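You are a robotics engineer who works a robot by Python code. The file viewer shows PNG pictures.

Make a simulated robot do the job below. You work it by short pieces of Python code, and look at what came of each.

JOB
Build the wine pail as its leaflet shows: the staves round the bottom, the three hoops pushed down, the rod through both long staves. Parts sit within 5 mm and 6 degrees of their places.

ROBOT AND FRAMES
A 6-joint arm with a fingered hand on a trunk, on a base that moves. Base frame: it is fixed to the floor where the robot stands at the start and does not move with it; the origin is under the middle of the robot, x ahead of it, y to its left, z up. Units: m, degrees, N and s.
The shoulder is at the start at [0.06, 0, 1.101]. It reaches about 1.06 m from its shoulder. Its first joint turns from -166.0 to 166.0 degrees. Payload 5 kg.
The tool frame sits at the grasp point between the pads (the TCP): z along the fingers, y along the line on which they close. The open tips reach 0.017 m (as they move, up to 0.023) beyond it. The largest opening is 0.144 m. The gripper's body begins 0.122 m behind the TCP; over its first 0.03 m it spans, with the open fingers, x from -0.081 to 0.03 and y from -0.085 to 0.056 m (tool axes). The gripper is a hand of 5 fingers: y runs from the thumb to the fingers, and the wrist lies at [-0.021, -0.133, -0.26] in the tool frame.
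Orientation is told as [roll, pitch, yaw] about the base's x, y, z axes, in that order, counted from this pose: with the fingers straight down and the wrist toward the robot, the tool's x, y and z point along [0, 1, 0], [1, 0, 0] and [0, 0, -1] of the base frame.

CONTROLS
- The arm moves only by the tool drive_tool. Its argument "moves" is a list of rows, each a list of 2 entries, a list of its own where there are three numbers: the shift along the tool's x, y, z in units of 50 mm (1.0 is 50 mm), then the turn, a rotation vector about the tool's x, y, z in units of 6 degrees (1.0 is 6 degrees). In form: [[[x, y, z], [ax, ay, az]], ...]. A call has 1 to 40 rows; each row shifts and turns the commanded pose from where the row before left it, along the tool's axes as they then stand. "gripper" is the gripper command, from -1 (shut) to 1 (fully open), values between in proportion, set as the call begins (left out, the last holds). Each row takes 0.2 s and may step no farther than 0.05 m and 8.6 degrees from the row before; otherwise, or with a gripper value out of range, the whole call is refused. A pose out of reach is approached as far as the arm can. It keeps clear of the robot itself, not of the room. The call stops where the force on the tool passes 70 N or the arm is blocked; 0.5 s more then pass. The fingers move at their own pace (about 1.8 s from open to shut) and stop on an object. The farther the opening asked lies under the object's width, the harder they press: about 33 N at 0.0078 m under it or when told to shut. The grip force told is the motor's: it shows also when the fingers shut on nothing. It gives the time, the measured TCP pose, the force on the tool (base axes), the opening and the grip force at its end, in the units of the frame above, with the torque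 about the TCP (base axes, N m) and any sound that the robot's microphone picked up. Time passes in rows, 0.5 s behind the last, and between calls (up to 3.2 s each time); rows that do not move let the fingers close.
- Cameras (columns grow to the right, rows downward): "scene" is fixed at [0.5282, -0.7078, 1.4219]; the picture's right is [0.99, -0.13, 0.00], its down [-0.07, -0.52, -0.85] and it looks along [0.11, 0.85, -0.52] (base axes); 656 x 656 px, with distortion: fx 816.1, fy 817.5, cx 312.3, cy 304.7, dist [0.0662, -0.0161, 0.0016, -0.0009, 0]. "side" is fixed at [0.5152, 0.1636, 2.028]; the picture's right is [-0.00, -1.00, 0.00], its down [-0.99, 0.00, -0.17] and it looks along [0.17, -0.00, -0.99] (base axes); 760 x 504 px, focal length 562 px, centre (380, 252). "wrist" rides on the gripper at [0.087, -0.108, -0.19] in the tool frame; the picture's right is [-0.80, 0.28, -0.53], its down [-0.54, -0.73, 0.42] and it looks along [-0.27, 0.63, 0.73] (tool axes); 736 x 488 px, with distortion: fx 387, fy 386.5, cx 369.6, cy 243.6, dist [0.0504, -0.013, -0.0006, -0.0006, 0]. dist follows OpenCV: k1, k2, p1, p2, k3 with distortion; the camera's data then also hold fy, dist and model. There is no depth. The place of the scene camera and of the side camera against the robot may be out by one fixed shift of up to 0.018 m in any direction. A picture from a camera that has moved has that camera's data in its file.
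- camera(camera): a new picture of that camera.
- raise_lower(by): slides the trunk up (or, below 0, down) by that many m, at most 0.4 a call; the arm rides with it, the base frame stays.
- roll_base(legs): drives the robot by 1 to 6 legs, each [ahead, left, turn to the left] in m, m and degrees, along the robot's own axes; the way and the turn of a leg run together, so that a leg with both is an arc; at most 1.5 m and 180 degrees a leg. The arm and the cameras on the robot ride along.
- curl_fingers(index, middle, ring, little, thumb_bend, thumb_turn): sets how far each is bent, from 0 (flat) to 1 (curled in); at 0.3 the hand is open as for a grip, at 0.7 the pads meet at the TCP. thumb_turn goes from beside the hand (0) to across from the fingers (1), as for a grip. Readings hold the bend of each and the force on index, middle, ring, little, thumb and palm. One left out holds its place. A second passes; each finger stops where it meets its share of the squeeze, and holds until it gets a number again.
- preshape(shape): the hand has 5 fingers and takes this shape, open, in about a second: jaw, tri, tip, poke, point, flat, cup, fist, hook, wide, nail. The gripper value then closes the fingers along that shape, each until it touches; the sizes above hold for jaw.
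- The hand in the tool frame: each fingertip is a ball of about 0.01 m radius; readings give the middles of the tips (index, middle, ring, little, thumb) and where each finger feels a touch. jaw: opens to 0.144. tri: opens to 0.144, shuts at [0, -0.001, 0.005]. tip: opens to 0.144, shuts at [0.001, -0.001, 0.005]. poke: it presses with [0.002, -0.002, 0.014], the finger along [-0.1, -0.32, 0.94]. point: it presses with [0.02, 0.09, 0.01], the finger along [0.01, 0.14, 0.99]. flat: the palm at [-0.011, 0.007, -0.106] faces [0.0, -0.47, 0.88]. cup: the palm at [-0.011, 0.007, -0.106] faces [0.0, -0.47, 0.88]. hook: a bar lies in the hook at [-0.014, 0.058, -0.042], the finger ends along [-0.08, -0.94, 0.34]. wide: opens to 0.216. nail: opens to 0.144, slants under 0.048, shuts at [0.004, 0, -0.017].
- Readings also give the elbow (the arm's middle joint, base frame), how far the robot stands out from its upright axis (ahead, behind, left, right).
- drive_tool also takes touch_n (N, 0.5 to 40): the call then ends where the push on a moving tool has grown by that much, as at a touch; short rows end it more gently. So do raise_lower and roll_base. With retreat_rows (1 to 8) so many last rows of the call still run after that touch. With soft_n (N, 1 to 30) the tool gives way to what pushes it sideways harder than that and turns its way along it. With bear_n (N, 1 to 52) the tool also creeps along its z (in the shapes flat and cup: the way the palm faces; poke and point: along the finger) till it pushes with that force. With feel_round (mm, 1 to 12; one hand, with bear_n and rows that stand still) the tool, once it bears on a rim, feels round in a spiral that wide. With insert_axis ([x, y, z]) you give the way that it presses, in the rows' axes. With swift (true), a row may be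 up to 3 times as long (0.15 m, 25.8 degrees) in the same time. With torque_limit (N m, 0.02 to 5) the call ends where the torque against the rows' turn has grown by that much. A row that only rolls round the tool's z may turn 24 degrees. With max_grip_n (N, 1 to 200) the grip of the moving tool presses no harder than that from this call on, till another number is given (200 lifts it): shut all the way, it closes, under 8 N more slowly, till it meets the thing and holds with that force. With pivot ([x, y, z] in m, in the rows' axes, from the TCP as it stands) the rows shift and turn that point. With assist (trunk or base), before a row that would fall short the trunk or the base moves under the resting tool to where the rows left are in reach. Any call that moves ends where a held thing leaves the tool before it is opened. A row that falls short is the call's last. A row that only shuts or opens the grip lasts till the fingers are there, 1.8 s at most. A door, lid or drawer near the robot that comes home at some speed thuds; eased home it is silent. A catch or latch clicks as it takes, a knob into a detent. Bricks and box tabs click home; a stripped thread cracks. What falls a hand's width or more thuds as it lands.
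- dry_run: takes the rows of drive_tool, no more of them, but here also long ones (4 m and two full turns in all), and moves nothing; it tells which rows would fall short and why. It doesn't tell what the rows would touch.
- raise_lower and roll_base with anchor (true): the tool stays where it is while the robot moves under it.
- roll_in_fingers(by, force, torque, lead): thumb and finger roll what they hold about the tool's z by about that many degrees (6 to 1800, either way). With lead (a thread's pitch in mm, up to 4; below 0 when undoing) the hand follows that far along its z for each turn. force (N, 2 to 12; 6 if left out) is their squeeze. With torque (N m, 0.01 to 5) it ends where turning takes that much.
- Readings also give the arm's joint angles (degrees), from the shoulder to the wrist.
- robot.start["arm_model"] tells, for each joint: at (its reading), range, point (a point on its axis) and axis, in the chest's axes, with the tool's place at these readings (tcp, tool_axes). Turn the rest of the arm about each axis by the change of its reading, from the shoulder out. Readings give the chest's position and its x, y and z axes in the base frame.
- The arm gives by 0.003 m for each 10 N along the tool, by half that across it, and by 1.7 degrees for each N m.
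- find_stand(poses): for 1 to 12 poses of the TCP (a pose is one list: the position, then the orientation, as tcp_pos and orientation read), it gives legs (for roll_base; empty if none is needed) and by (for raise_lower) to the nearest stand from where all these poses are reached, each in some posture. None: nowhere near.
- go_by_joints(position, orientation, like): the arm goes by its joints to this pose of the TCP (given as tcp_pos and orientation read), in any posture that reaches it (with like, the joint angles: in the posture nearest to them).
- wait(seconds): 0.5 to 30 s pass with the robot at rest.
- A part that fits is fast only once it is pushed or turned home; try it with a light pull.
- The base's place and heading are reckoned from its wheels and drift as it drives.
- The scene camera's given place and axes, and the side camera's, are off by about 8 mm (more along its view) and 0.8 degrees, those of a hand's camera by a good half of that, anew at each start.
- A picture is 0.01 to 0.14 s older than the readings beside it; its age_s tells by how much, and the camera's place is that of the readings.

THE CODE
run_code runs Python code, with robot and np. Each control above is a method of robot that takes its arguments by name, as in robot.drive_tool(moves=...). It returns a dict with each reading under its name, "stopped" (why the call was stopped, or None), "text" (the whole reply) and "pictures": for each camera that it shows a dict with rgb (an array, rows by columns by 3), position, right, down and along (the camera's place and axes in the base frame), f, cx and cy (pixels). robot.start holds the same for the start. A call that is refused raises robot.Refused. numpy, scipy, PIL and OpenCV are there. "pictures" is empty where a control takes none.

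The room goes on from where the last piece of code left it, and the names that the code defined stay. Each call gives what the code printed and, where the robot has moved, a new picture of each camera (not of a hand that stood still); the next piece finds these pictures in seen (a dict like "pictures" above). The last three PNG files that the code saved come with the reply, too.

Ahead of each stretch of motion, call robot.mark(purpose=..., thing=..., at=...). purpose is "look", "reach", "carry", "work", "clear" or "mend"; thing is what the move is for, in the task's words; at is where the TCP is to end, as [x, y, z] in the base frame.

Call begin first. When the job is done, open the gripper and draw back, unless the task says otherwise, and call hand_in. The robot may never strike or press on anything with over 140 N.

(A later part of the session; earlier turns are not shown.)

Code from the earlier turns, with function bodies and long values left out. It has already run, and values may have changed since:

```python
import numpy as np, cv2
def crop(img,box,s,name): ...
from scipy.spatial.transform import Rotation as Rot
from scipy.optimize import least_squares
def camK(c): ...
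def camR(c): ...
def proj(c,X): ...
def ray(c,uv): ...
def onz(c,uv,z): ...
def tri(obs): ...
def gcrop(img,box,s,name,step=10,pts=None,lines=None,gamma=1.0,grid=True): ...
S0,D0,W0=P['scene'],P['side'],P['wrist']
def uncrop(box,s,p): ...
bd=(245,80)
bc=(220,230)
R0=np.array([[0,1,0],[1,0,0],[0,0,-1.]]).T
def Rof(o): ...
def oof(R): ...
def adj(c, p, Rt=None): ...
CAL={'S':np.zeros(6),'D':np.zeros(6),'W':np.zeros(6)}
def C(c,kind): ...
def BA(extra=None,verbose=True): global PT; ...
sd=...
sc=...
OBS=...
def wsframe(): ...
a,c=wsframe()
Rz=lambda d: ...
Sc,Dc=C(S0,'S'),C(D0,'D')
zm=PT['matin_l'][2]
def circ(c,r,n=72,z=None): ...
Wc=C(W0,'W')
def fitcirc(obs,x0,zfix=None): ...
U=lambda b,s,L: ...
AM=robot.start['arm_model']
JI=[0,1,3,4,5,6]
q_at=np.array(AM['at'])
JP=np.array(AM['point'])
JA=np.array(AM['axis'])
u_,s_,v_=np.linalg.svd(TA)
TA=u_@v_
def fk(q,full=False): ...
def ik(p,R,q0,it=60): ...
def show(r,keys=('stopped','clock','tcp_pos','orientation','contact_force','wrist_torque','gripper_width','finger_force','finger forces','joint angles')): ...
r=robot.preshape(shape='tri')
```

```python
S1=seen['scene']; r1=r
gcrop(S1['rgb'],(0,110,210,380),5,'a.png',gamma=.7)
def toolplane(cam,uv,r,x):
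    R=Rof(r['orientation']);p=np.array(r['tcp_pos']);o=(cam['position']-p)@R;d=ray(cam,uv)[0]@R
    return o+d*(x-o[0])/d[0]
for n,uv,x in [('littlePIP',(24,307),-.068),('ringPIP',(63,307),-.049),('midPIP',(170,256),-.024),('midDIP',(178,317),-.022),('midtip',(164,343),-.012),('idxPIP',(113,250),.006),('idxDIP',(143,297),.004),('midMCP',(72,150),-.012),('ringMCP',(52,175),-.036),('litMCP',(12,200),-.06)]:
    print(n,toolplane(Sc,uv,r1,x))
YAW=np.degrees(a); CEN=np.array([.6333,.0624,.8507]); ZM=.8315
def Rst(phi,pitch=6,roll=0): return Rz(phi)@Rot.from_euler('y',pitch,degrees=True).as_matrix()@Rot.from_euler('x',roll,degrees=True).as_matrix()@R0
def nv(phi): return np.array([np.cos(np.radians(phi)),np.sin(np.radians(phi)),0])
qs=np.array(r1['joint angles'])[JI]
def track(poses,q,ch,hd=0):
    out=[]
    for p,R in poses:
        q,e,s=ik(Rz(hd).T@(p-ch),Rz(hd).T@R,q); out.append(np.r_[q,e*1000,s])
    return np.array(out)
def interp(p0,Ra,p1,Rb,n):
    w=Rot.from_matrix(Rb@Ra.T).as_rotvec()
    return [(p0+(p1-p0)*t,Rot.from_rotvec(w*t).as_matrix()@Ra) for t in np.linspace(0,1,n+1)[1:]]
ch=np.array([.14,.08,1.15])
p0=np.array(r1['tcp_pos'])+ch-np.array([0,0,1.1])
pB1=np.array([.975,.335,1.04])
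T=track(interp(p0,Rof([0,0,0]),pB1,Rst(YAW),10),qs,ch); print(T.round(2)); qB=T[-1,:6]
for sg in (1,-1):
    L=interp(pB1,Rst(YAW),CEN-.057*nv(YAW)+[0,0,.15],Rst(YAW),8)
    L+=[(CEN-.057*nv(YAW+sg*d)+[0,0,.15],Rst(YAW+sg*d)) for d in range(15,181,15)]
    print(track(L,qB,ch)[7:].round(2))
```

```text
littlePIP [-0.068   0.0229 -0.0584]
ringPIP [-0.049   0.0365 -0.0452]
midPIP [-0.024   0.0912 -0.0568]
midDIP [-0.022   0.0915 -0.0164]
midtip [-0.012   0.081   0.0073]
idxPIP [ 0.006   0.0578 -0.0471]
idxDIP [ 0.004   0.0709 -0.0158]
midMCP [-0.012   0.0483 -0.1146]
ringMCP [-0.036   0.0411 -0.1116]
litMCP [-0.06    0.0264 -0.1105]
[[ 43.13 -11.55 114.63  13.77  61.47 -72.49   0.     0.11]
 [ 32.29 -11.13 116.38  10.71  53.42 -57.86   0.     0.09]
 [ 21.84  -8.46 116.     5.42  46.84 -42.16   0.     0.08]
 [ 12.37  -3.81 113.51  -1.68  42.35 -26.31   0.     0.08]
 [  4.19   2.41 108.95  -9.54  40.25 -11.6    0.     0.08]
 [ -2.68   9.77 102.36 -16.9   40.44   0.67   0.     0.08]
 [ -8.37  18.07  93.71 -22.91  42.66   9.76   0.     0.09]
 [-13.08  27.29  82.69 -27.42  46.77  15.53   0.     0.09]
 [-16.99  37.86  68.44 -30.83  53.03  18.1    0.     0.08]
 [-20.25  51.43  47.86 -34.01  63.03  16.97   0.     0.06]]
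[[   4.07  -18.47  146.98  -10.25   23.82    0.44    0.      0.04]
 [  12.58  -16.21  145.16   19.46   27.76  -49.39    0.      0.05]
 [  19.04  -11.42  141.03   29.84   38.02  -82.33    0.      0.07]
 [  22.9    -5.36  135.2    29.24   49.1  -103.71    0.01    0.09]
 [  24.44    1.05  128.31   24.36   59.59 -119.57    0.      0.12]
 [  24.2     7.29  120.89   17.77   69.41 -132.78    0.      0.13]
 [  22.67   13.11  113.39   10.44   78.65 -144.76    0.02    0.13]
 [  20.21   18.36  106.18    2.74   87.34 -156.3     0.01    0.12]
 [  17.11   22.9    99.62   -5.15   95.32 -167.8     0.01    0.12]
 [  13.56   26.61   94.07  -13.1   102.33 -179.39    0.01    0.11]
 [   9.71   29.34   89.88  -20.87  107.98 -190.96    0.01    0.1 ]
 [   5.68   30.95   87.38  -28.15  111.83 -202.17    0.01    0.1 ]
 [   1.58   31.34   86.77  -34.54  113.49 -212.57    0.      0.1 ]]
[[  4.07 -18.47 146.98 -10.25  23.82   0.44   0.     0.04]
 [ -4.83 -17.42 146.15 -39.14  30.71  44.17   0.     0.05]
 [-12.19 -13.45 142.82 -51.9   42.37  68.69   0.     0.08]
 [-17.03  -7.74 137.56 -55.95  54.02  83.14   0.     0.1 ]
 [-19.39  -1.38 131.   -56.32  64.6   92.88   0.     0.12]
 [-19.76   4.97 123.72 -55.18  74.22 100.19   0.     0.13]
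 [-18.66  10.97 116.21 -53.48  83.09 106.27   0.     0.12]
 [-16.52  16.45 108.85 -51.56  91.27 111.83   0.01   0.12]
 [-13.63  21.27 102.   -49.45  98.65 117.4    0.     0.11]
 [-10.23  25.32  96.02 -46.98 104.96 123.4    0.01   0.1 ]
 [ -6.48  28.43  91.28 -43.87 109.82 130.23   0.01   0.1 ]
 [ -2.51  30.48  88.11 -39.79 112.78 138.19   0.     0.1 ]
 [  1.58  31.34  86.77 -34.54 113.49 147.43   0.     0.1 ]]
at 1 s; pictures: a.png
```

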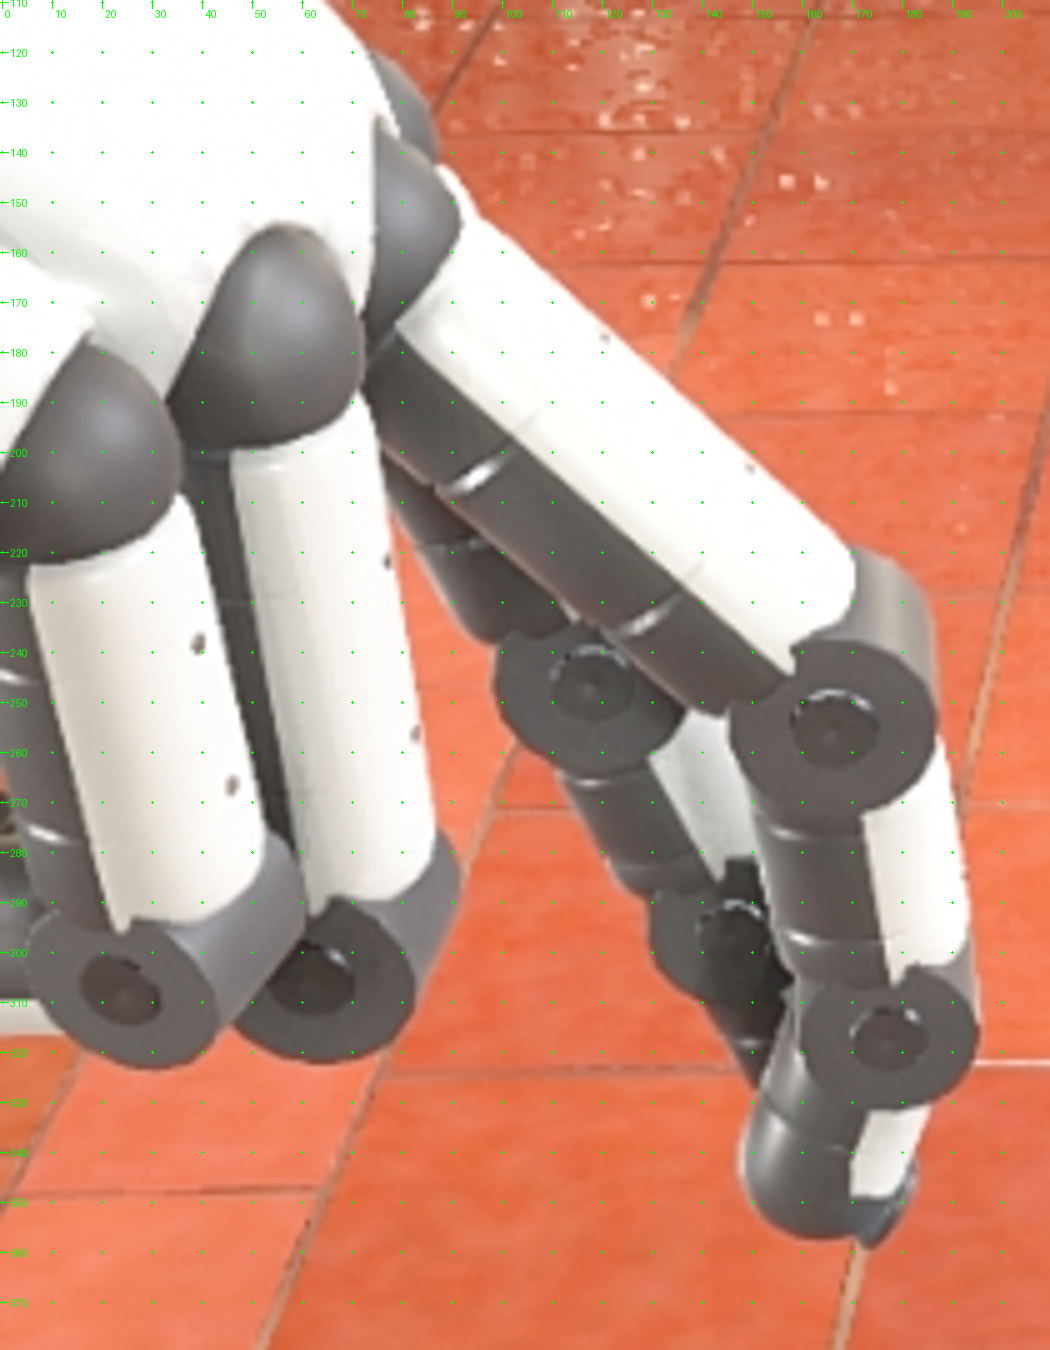

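```python
def ws(u,v,z): return CEN*[1,1,0]+nv(YAW)*u+nv(YAW+90)*v+[0,0,z]
def test(ch):
    out={}
    q=np.array([-20,45,60,-30,55,15.])
    T=track([(ws(.305,.314,1.035),Rst(YAW)),(ws(.325,.314,1.23),Rst(YAW))],q,ch); out['B1']=T
    q=np.array([4,-18,140,-10,24,0.])
    out['near']=track([(ws(-.058,0,z),Rst(YAW)) for z in (.99,1.05,1.2)]+[(ws(-.08,0,1.04),Rst(YAW))],q,ch)
    q=np.array([17,23,100,-5,95,-167.])
    out['135']=track([(ws(0,0,z)-.06*nv(YAW+135),Rst(YAW+135)) for z in (.99,1.06,1.2)],q,ch)
    q=np.array([1.6,31,87,-34,113,147.])
    out['180']=track([(ws(.065,0,z),Rst(YAW+180)) for z in (.99,1.06,1.2)],q,ch)
    return out
for ch in [(.12,.1,1.1),(.12,.2,1.1),(.12,.2,1.0),(.12,.3,1.05),(.12,.2,1.17),(.10,.3,1.1)]:
    o=test(np.array(ch)); print(ch)
    for k,T in o.items(): print('  ',k,'elbow',T[:,2].round(0),'j6',T[:,4].round(0),'j7',T[:,5].round(0),'err',T[:,6].max().round(1),'s',T[:,7].min().round(3))
```

```text
(0.12, 0.1, 1.1)
   B1 elbow [34.  4.] j6 [ 74. 104.] j7 [ 8. -8.] err 73.1 s 0.013
   near elbow [141. 135. 116. 139.] j6 [31. 43. 69. 42.] j7 [ -9. -12. -20. -12.] err 0.0 s 0.053
   135 elbow [86. 80. 60.] j6 [112. 124. 165.] j7 [-183. -187. -213.] err 0.0 s 0.026
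   180 elbow [77. 71. 49.] j6 [125. 139. 169.] j7 [140. 130. 106.] err 68.9 s 0.006
(0.12, 0.2, 1.1)
   B1 elbow [48. 19.] j6 [64. 95.] j7 [  4. -11.] err 53.3 s 0.014
   near elbow [137. 131. 113. 135.] j6 [33. 44. 70. 44.] j7 [-42. -40. -41. -42.] err 0.0 s 0.06
   135 elbow [77. 71. 50.] j6 [120. 133. 193.] j7 [-194. -201. -249.] err 35.6 s 0.003
   180 elbow [73. 67. 42.] j6 [127. 142. 172.] j7 [130. 119.  91.] err 87.2 s 0.008
(0.12, 0.2, 1.0)
   B1 elbow [24. 24.] j6 [87. 97.] j7 [ -7. -10.] err 100.6 s 0.005
   near elbow [127. 120.  96. 124.] j6 [51. 61. 86. 61.] j7 [-40. -40. -44. -42.] err 0.0 s 0.083
   135 elbow [68. 57. 26.] j6 [140. 167. 167.] j7 [-205. -225. -211.] err 154.6 s 0.001
   180 elbow [63. 53. 28.] j6 [151. 181. 181.] j7 [111.  83.  86.] err 167.2 s 0.01
(0.12, 0.3, 1.05)
   B1 elbow [46. 16.] j6 [69. 99.] j7 [ -8. -20.] err 69.1 s 0.02
   near elbow [124. 118.  97. 122.] j6 [47. 56. 81. 56.] j7 [-61. -59. -58. -61.] err 0.0 s 0.087
   135 elbow [58. 48. 16.] j6 [142. 172. 173.] j7 [-214. -239. -233.] err 158.6 s 0.002
   180 elbow [60. 50. 18.] j6 [142. 176. 176.] j7 [110.  78.  70.] err 162.7 s 0.004
(0.12, 0.2, 1.17)
   B1 elbow [56. -1.] j6 [ 54. 102.] j7 [ 10. -16.] err 21.8 s 0.004
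   near elbow [141. 137. 122. 141.] j6 [21. 32. 58. 31.] j7 [-53. -43. -40. -46.] err 0.0 s 0.039
   135 elbow [81. 77. 62.] j6 [108. 120. 152.] j7 [-190. -194. -213.] err 0.0 s 0.046
   180 elbow [77. 73. 57.] j6 [115. 127. 173.] j7 [137. 130.  91.] err 0.0 s 0.011
(0.1, 0.3, 1.1)
   B1 elbow [44. 14.] j6 [65. 96.] j7 [ -6. -19.] err 61.7 s 0.023
   near elbow [125. 121. 103. 124.] j6 [38. 48. 72. 47.] j7 [-62. -58. -56. -61.] err 0.0 s 0.074
   135 elbow [57. 49. 19.] j6 [134. 154. 184.] j7 [-209. -222. -242.] err 120.8 s 0.005
   180 elbow [58. 50. 19.] j6 [136. 156. 186.] j7 [116.  99.  66.] err 138.2 s 0.003
at 1 s; pictures: none, as the robot has not moved
```

```python
def test(ch,roll=0):
    out={}
    q=np.array([-20,45,60,-30,55,15.])
    T=track([(ws(.305,.314,1.035),Rst(YAW,6,roll)),(ws(.305,.314,1.08),Rst(YAW,6,roll)),(ws(.305,.314,1.23),Rst(YAW,6,roll))],q,ch); out['B1']=T
    q=np.array([4,-18,140,-10,24,0.])
    out['near']=track([(ws(-.058,0,z),Rst(YAW,6,roll)) for z in (.99,1.05,1.2)]+[(ws(-.08,0,1.04),Rst(YAW))],q,ch)
    q=np.array([17,23,100,-5,95,-167.])
    out['135']=track([(ws(0,0,z)-.06*nv(YAW+135),Rst(YAW+135,6,roll)) for z in (.99,1.06,1.2)],q,ch)
    q=np.array([1.6,31,87,-34,113,147.])
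    out['180']=track([(ws(.065,0,z),Rst(YAW+180,6,roll)) for z in (.99,1.06,1.2)],q,ch)
    return out
for ch,ro in [((.17,.05,1.175),0),((.17,.1,1.175),0),((.17,.1,1.175),-8),((.17,.1,1.175),8),((.17,.0,1.175),0),((.17,.08,1.05),0)]:
    o=test(np.array(ch),ro); print(ch,ro)
    for k,T in o.items(): print('  ',k,'elbow',T[:,2].round(0),'j6',T[:,4].round(0),'j7',T[:,5].round(0),'err',T[:,6].round(1),'s',T[:,7].min().round(3))
```

```text
(0.17, 0.05, 1.175) 0
   B1 elbow [57. 54. 14.] j6 [57. 63. 98.] j7 [25. 21. -1.] err [0.  0.  0.7] s 0.004
   near elbow [154. 150. 133. 154.] j6 [18. 32. 61. 32.] j7 [21.  9. -4. 11.] err [0. 0. 0. 0.] s 0.031
   135 elbow [103.  99.  87.] j6 [ 93. 104. 130.] j7 [-176. -178. -186.] err [0. 0. 0.] s 0.093
   180 elbow [93. 90. 77.] j6 [105. 117. 148.] j7 [154. 148. 129.] err [0. 0. 0.] s 0.059
(0.17, 0.1, 1.175) 0
   B1 elbow [64. 61. 35.] j6 [52. 58. 85.] j7 [23. 19.  3.] err [0. 0. 0.] s 0.039
   near elbow [154. 149. 132. 153.] j6 [17. 31. 60. 31.] j7 [-11. -12. -19. -13.] err [0. 0. 0. 0.] s 0.028
   135 elbow [100.  97.  84.] j6 [ 96. 107. 133.] j7 [-181. -183. -193.] err [0. 0. 0.] s 0.086
   180 elbow [93. 90. 77.] j6 [105. 117. 149.] j7 [149. 144. 123.] err [0. 0. 0.] s 0.057
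(0.17, 0.1, 1.175) -8
   B1 elbow [58. 54. 15.] j6 [ 61.  67. 101.] j7 [22. 18. -7.] err [0. 0. 0.] s 0.005
   near elbow [153. 149. 132. 153.] j6 [21. 33. 61. 31.] j7 [ 27.  10.  -8. -13.] err [0. 0. 0. 0.] s 0.035
   135 elbow [104. 101.  88.] j6 [ 92. 103. 128.] j7 [-188. -189. -196.] err [0. 0. 0.] s 0.094
   180 elbow [93. 90. 77.] j6 [106. 117. 149.] j7 [141. 136. 116.] err [0. 0. 0.] s 0.057
(0.17, 0.1, 1.175) 8
   B1 elbow [69. 66. 45.] j6 [44. 50. 75.] j7 [22. 19.  7.] err [0. 0. 0.] s 0.054
   near elbow [153. 149. 133. 153.] j6 [21. 34. 62. 31.] j7 [-49. -35. -30. -13.] err [0. 0. 0. 0.] s 0.037
   135 elbow [96. 92. 80.] j6 [101. 112. 141.] j7 [-175. -178. -192.] err [0. 0. 0.] s 0.074
   180 elbow [93. 89. 76.] j6 [106. 118. 149.] j7 [157. 151. 128.] err [0. 0. 0.] s 0.056
(0.17, 0.0, 1.175) 0
   B1 elbow [48. 44. 16.] j6 [63. 69. 97.] j7 [26. 22.  4.] err [ 0.   0.  22.1] s 0.019
   near elbow [153. 149. 132. 152.] j6 [22. 35. 63. 35.] j7 [46. 29. 10. 32.] err [0. 0. 0. 0.] s 0.039
   135 elbow [104. 101.  88.] j6 [ 90. 101. 126.] j7 [-171. -172. -178.] err [0. 0. 0.] s 0.098
   180 elbow [93. 89. 76.] j6 [105. 116. 147.] j7 [158. 153. 135.] err [0. 0. 0.] s 0.06
(0.17, 0.08, 1.05) 0
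   B1 elbow [48. 38.  8.] j6 [ 73.  82. 110.] j7 [12.  7. -9.] err [ 0.   0.  52.7] s 0.019
   near elbow [143. 136. 114. 140.] j6 [45. 56. 81. 57.] j7 [ -8. -12. -20. -12.] err [0. 0. 0. 0.] s 0.062
   135 elbow [94. 87. 66.] j6 [115. 129. 188.] j7 [-184. -189. -233.] err [ 0.   0.  13.1] s 0.013
   180 elbow [86. 79. 54.] j6 [127. 144. 174.] j7 [140. 129. 102.] err [ 0.   0.  94.2] s 0.013
at 1 s; pictures: none, as the robot has not moved
```

```python
W1=seen['wrist']; D1=seen['side']
robot.mark(purpose='reach',thing='long stave',at=[0.955,0.161,1.04])
r=robot.raise_lower(by=0.07); show(r)
r=robot.roll_base(legs=[[0.165,0.06,0]]); print(r['text'])
```

```text
{'stopped': None, 'clock': 2.3, 'tcp_pos': [0.4232, -0.2922, 1.2246], 'orientation': [0.0, 0.1, 0.0], 'contact_force': [-0.5, 0.2, 0.2], 'wrist_torque': [0.01, 0.0, 0.02], 'gripper_width': 0.1432, 'finger_force': 0.1, 'finger forces': [0.0, 0.1, 0.1, 0.0, 0.0, 0.0], 'joint angles': [53.7, -9.8, 0.0, 111.0, 14.7, 70.2, -85.5]}
clock: 4.1
tcp_pos: [0.5879, -0.2329, 1.2233]
orientation: [0.0, 0.1, -0.1]
contact_force: [0.0, 0.2, 0.0]
wrist_torque: [0.03, -0.01, -0.01]
gripper_width: 0.1432
finger_force: 0.1
shape: tri
bend: [0.3, 0.3, 0.95, 0.96, 0.3, 0.97]
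finger forces: [0.0, 0.0, 0.0, 0.0, 0.1, 0.0]
fingertips: [[0.012, 0.0805, 0.0053], [-0.012, 0.0825, 0.0065], [-0.0364, -0.0103, -0.0775], [-0.0521, -0.0121, -0.0864], [0.0002, -0.0833, 0.0032]]
joint angles: [53.6, -9.8, 0.0, 110.9, 14.7, 70.3, -85.5]
elbow: [0.2098, 0.0757, 1.5256]
trunk travel left (down, up): [-0.58, 0.01]
robot x, y, heading: [0.1655, 0.0578, -0.1]
stands out: [0.531, 0.319, 0.319, 0.381]
chest position: [0.1657, 0.0588, 1.1693]
chest axes: [[1.0, -0.0006, -0.0003], [0.0006, 1.0, 0.0002], [0.0003, -0.0002, 1.0]]
at 4 s; pictures: scene, wrist, side
```

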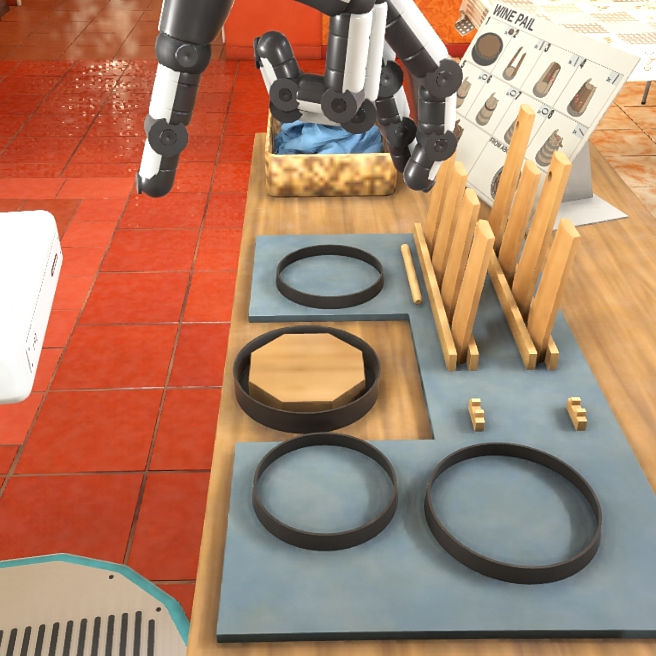

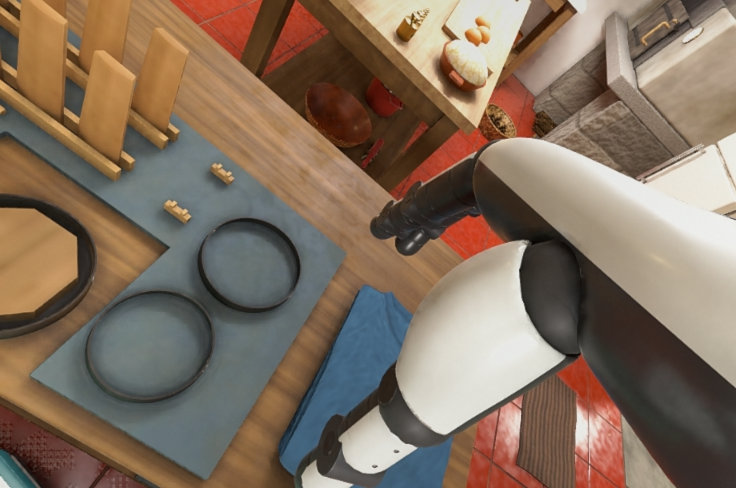

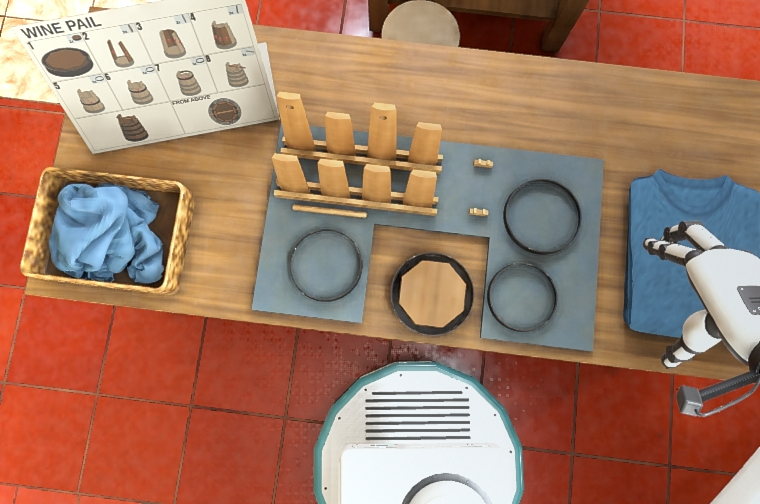

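```python
lib = r'''
import numpy as np, cv2
from scipy.spatial.transform import Rotation as Rot, Slerp
from scipy.ndimage import map_coordinates, gaussian_filter
def rv(v): return Rot.from_rotvec(v).as_matrix()
class Prism:
    def __init__(s,B,T,name='',edges=True):
        s.V=np.r_[B,T]; s.n=len(B); s.name=name; s.edges=edges
    def planes(s):
        n=s.n;V=s.V;c=V.mean(0);N=[];D=[]
        F=[[i,(i+1)%n,n+(i+1)%n,n+i] for i in range(n)]+[list(range(n)),list(range(n,2*n))]
        for f in F:
            Pp=V[f];m=Pp.mean(0);nn=np.cross(Pp-m,np.roll(Pp,-1,0)-m).sum(0);nn/=np.linalg.norm(nn)
            if nn@(m-c)<0: nn=-nn
            N.append(nn);D.append(nn@m)
        return np.array(N),np.array(D)
    def vis(s,o):
        N,D=s.planes();fr=N@o-D>0;n=s.n;E=[]
        L=[(i,n+i,(i-1)%n,i) for i in range(n)]+[(i,(i+1)%n,i,n) for i in range(n)]+[(n+i,n+(i+1)%n,i,n+1) for i in range(n)]
        for i,j,f,g in L:
            if fr[f]!=fr[g]: E.append((i,j,1))
            elif fr[f] and N[f]@N[g]<.85: E.append((i,j,0))
        return E
    def hides(s,o,X,eps=.0012):
        N,D=s.planes();d=X-o;L=np.linalg.norm(d,axis=1);d=d/L[:,None]
        den=d@N.T;num=(D-1e-4-N@o)[None,:]
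        with np.errstate(all='ignore'): t=num/den
        t0=np.where(den<0,t,-1e9).max(1);t1=np.where(den>0,t,1e9).min(1)
        return (t0<t1)&(t0<L-eps)&(t1>0)
def segdist(P0,P1,A,B):
    # rays P0->P1 (n) against one segment
    ts=np.linspace(0,1,8);Q=A+(B-A)*ts[:,None];d=P1-P0;L2=(d*d).sum(1)
    t=np.clip(((Q[None]-P0[None,None])*d[:,None]).sum(2)/L2[:,None],0,1)
    return np.linalg.norm(P0+t[...,None]*d[:,None]-Q[None],axis=2).min(1)
MCP=np.array([[.012,.040,-.110],[-.012,.048,-.1146],[-.036,.041,-.1116],[-.06,.026,-.1105]]);L1=[.066,.072,.067,.052];L2=[.057,.063,.060,.050]
def handcaps(tips,arm=True):
    tips=np.array(tips);Cp=[]
    for k in range(4):
        d=tips[k]-MCP[k];L=np.linalg.norm(d);e=d/L;l2=L2[k] if L>.08 else L2[k]*.9
        x=np.clip((L*L+L1[k]**2-l2**2)/(2*L),-L1[k],L1[k]);h=np.sqrt(max(L1[k]**2-x*x,0));w=np.array([0,e[2],-e[1]])
        P=MCP[k]+e*x+w*h;dd=tips[k]-P;w2=np.array([0,dd[2],-dd[1]]);Dp=P+dd*.6+w2*(.1 if L>.08 else .35)*(h>.005)
        Cp+=[(MCP[k],P,.0115,'f%d'%k),(P,Dp,.0105,'f%d'%k),(Dp,tips[k],.0098,'f%d'%k),(MCP[k],np.array([MCP[k][0]*.6-.008,-.05,-.172]),.018,'palm')]
    t=tips[4];c=np.array([.005,-.04,-.145]);mm=c+(t-c)*.45+[0,-.012,0];ip=c+(t-c)*.8+[0,-.008,0]
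    Cp+=[(c,mm,.022,'th'),(mm,ip,.0125,'th'),(ip,t,.0105,'th')]
    if arm: Cp+=[(np.array([-.021,-.06,-.165]),np.array([-.021,-.133,-.26]),.045,'wrist'),(np.array([.087,-.108,-.19]),np.array([.095,-.127,-.212]),.025,'cam')]
    return Cp
def measure(img,p,nrm,w,tl=1.5,thr=3.):
    s=np.arange(-w-1,w+1.01,.25);tg=np.c_[-nrm[:,1],nrm[:,0]];acc=0
    for k in (-tl,0,tl):
        Q=p[:,None]+nrm[:,None]*s[None,:,None]+tg[:,None]*k
        acc=acc+np.stack([map_coordinates(img[...,c],[Q[...,1],Q[...,0]],order=1,mode='nearest') for c in range(3)],-1)/3
    g=np.linalg.norm(acc[:,4:]-acc[:,:-4],axis=2);ss=s[2:-2]
    pk=np.zeros_like(g,bool);pk[:,1:-1]=(g[:,1:-1]>=g[:,:-2])&(g[:,1:-1]>g[:,2:])
    sc=np.where(pk,g*np.exp(-.5*(ss/(.7*w))**2),0);i=sc.argmax(1);ar=np.arange(len(p));gm=g[ar,i]
    ww=np.clip(g-.6*gm[:,None],0,None)*(np.abs(ss[None]-ss[i][:,None])<1.3)
    off=(ww*ss).sum(1)/np.maximum(ww.sum(1),1e-9)
    return off,gm*(sc.max(1)>0)*(gm>thr)
'''
open('lib.py','w').write(lib); exec(lib)
G=dict(Hs=.1695,Hl=.2172,k=np.tan(np.radians(6)),at=.0515,Rt=.0646,g=0.0)
def stave_local(long,G):
    # frame: origin at top middle of the inner face of a SHORT stave, x inward, z up (as in the pail)
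    rings=[]
    for h in (-G['Hs'],(G['Hl']-G['Hs']) if long else 0):
        a_=G['at']-G['k']*h;R_=G['Rt']-G['k']*h;w=a_*np.tan(np.pi/8)-G['g'];th=np.pi/8-G['g']/R_
        pts=[(a_,w),(a_,-w)]+[(R_*np.cos(t),R_*np.sin(t)) for t in np.linspace(-th,th,7)]
        rings.append([(G['at']-x,y,h) for x,y in pts])
    return np.array(rings)
def stave(pos,R,long,G,name=''):
    L=stave_local(long,G)@R.T+pos; return Prism(L[0],L[1],name)
def state(r): return dict(p=np.array(r['tcp_pos']),R=Rof(r['orientation']),tips=np.array(r['fingertips']))
FR=[]
def addframe(kind,cam,r,old=False):
    f=dict(kind=kind,cam=cam,st=state(r),old=old,img=np.stack([gaussian_filter(cam['rgb'][...,c].astype(float),.6) for c in range(3)],-1)); return f
r2=r;W2,S2,D2=seen['wrist'],seen['scene'],seen['side']
tips2=np.array(r2['tcp_pos'])+np.array(r2['fingertips'])@Rof(r2['orientation']).T
gcrop(S2['rgb'],(120,20,480,220),4,'a.png',pts=proj(C(S2,'S'),tips2),gamma=.7,step=20)
gcrop(W2['rgb'],(0,0,380,488),3,'b.png',pts=proj(C(W2,'W'),np.array(list(PT.values()))),gamma=.7,grid=False)
gcrop(D2['rgb'],(630,210,760,380),7,'c.png',pts=proj(C(D2,'D'),tips2),gamma=.7)
```

```text
at 4 s; pictures: a.png, b.png, c.png
```

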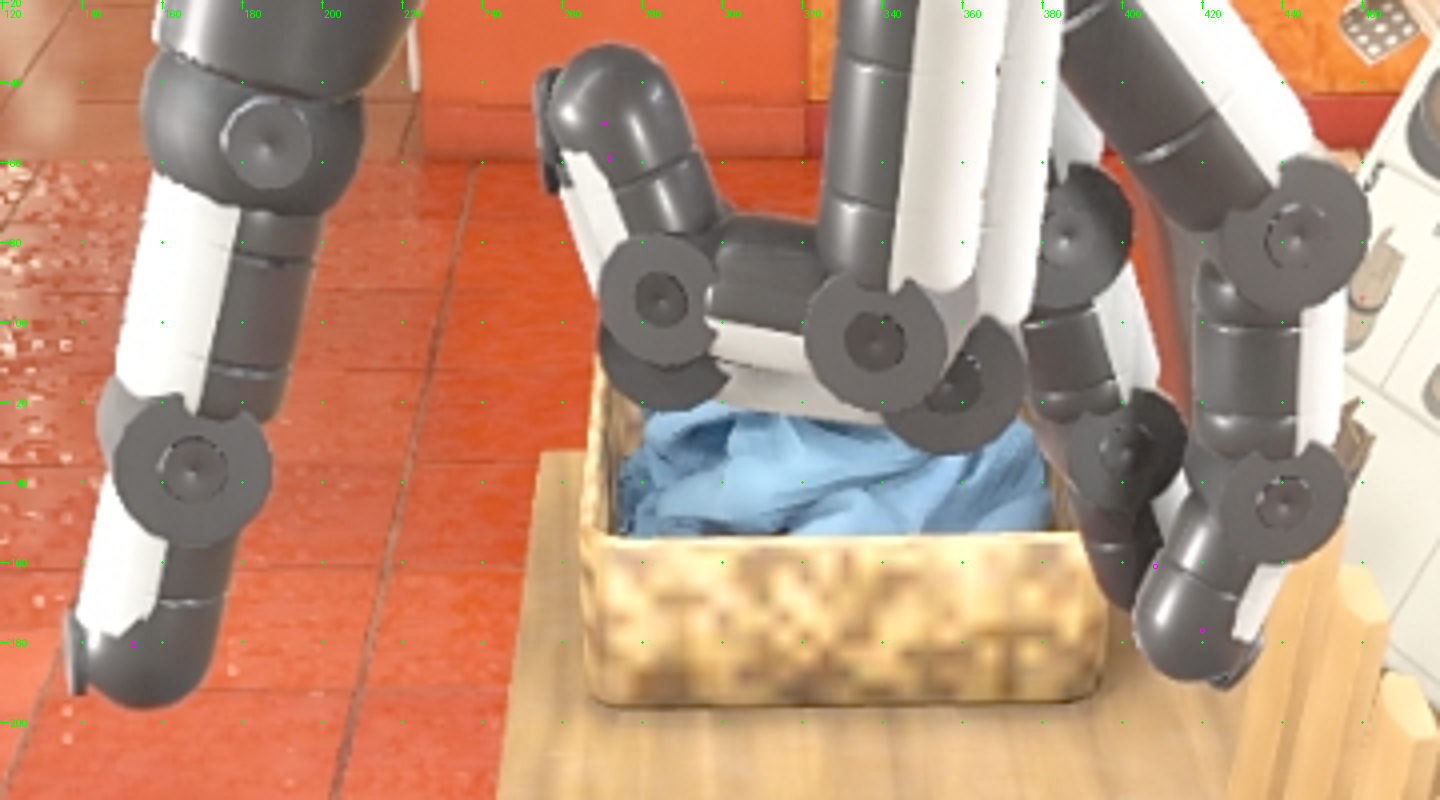

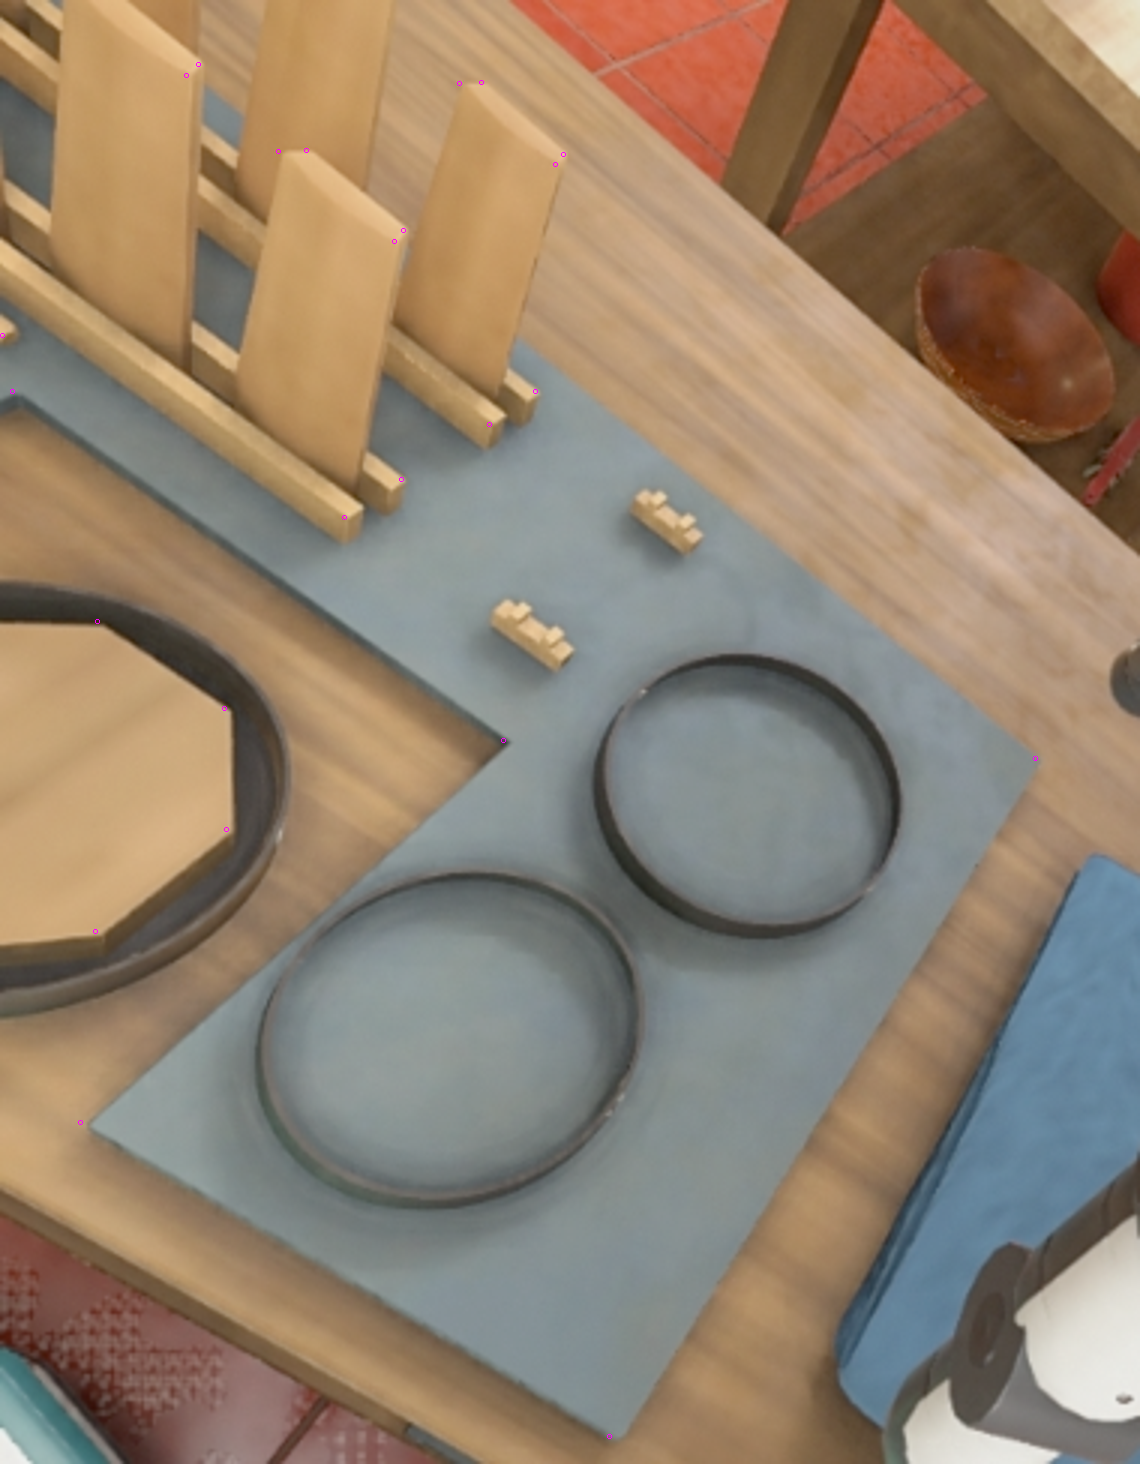

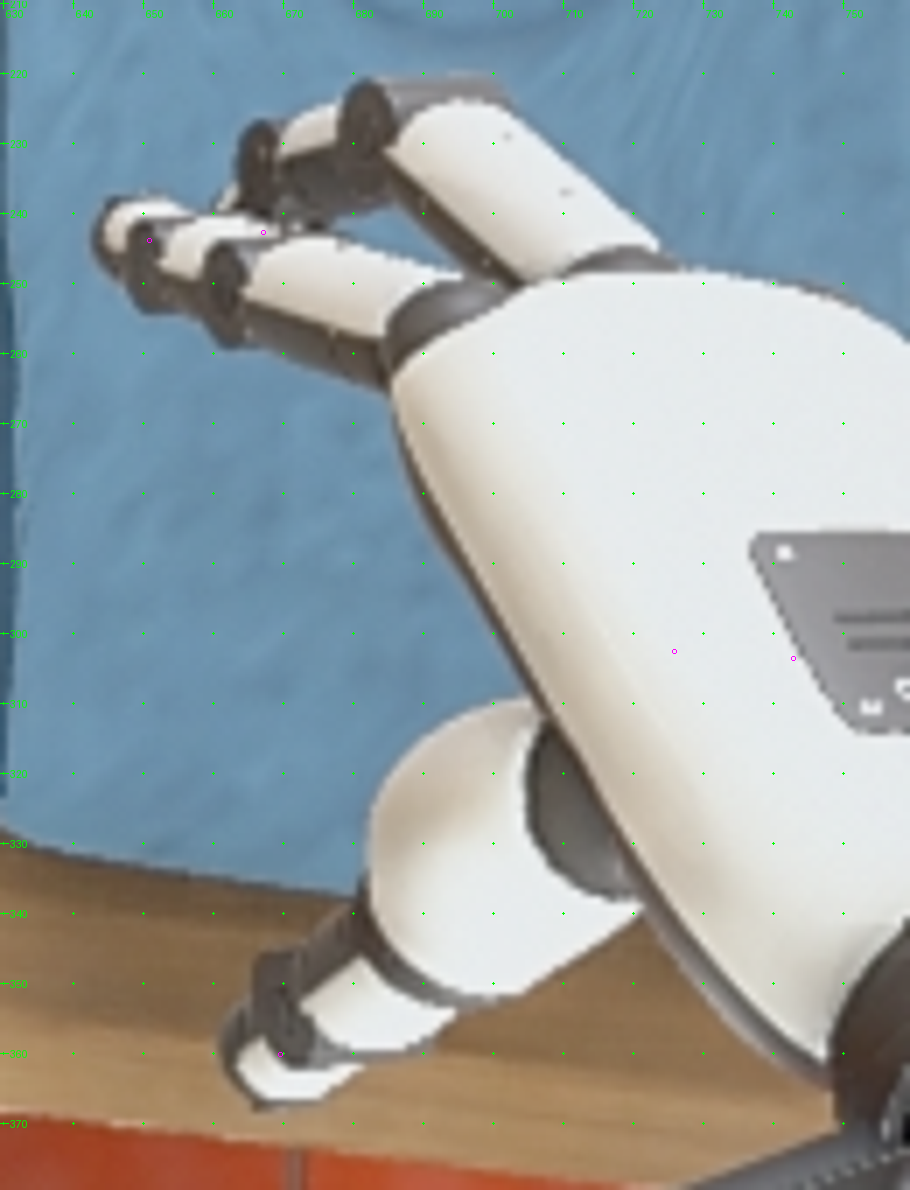

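```python
LAST=r2
def cur(): return np.array(LAST['tcp_pos']),Rof(LAST['orientation'])
CMD=list(cur())
def rows_of(poses,start=None):
    p,R=start if start is not None else CMD; rows=[]
    for pp,RR in poses:
        rows.append([list(map(float,R.T@(pp-p)/.05)),list(map(float,np.degrees(Rot.from_matrix(R.T@RR).as_rotvec())/6))]); p,R=pp,RR
    return rows
def path(way,v=.04,w=7.5,blend=.04,start=None,ease=(1,1)):
    way=[tuple(start if start is not None else CMD)]+list(way); Ps=[];Qs=[]
    for (p0,Ra),(p1,Rb) in zip(way[:-1],way[1:]):
        ang=np.degrees(Rot.from_matrix(Rb@Ra.T).magnitude()); n=max(2,int(max(np.linalg.norm(p1-p0)/.001,ang/.19)))
        t=np.arange(n)/n; Ps.append(p0+(p1-p0)*t[:,None]); Qs.append((Rot.from_rotvec(t[:,None]*Rot.from_matrix(Rb@Ra.T).as_rotvec())*Rot.from_matrix(Ra)).as_quat())
    Ps=np.vstack(Ps+[way[-1][0][None]]);Qs=np.vstack(Qs+[Rot.from_matrix(way[-1][1]).as_quat()[None]])
    for i in range(1,len(Qs)):
        if Qs[i]@Qs[i-1]<0: Qs[i]*=-1
    k=min(int(blend*500),len(Ps)//2-1)
    if k>0 and len(way)>2:
        def sm(A):
            A2=np.vstack([2*A[0]-A[k:0:-1],A,2*A[-1]-A[-2:-k-2:-1]]);ker=np.hanning(2*k+3)[1:-1];ker/=ker.sum()
            return np.stack([np.convolve(A2[:,j],ker,'valid') for j in range(A.shape[1])],1)
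        Ps=sm(Ps);Qs=sm(Qs)
    Rs=Rot.from_quat(Qs);ds=np.maximum(np.linalg.norm(np.diff(Ps,axis=0),axis=1)/v,np.degrees((Rs[1:]*Rs[:-1].inv()).magnitude())/w)
    s=np.r_[0,np.cumsum(ds+1e-9)];n=1
    while True:
        wt=np.ones(n)
        for i,f in enumerate((.4,.75)):
            if ease[0] and i<n: wt[i]=min(wt[i],f)
            if ease[1] and i<n: wt[-1-i]=min(wt[-1-i],f)
        if wt.sum()>=s[-1]: break
        n+=1
    tt=np.cumsum(wt)/wt.sum()*s[-1];tt[-1]=s[-1];sl=Slerp(s,Rs)
    return [(np.array([np.interp(t,s,Ps[:,j]) for j in range(3)]),sl(t).as_matrix()) for t in tt]
def chk(poses):
    ch=np.array(LAST['chest position']);T=track(poses,np.array(LAST['joint angles'])[JI],ch)
    print('rows',len(poses),'q min',T[:,:6].min(0).round(0),'max',T[:,:6].max(0).round(0),'err',T[:,6].max().round(1),'smin',T[:,7].min().round(3),'dq',np.abs(np.diff(T[:,:6],axis=0)).max().round(0) if len(T)>1 else 0); return T
def run(poses,hold=0,quiet=False,**kw):
    global LAST,CMD
    for i in range(0,len(poses),38):
        part=poses[i:i+38]; rows=rows_of(part)
        if i+38>=len(poses): rows+=[[[0,0,0],[0,0,0]]]*hold
        r=robot.drive_tool(moves=rows,**kw); LAST=r
        p,R=cur()
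        if r['stopped']: CMD=[p,R]; break
        CMD=list(part[-1])
    if not quiet: show(r); print('  off mm',((p-poses[-1][0])*1000).round(1),'deg',np.degrees(Rot.from_matrix(R@poses[-1][1].T).as_rotvec()).round(2))
    return r
def gv(width): return float(np.clip(width/.144*2-1,-1,1))
pre=(ws(.306,.138,1.10),Rst(YAW,6.3))
mid=(np.array([.70,.0,1.20]),Rst(YAW*.5,3))
pl=path([mid],ease=(1,1)); chk(pl); chk(pl+path([pre],start=mid))
r3=run(pl,gripper=gv(.05)); print(r3['pictures'].keys(), r3['fingertips'], r3['bend'], r3['chest position'])
```

```text
rows 9 q min [ 12. -16. 112.  -7.  50. -83.] max [ 52. -11. 118.  14.  69. -25.] err 0.0 smin 0.085 dq 9.0
rows 19 q min [ -9. -16.  73. -25.  46. -83.] max [ 52.  33. 118.  14.  69.   8.] err 0.0 smin 0.085 dq 9.0
{'stopped': None, 'clock': 6.9, 'tcp_pos': [0.7007, 0.0016, 1.2035], 'orientation': [0.1, 2.9, -3.4], 'contact_force': [-0.3, -0.5, -0.7], 'wrist_torque': [-0.04, 0.04, 0.0], 'gripper_width': 0.0495, 'finger_force': 0.0, 'finger forces': [0.0, 0.0, 0.0, 0.0, 0.0, 0.0], 'joint angles': [11.8, -13.9, 0.0, 116.8, -6.2, 50.6, -25.5]}
   joints allow a turn about the tool's z of [150.0, -110.0]
  off mm [0.7 1.6 3.5] deg [ 0.09 -0.11  0.09]
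dict_keys([]) [[0.013, 0.0352, 0.0064], [-0.0131, 0.0345, 0.0058], [-0.0355, -0.0096, -0.0791], [-0.0521, -0.0112, -0.0881], [-0.0004, -0.0361, 0.0033]] [0.56, 0.56, 0.95, 0.96, 0.56, 1.0] [0.1661, 0.0597, 1.1698]
at 7 s; pictures: scene, wrist, side
```

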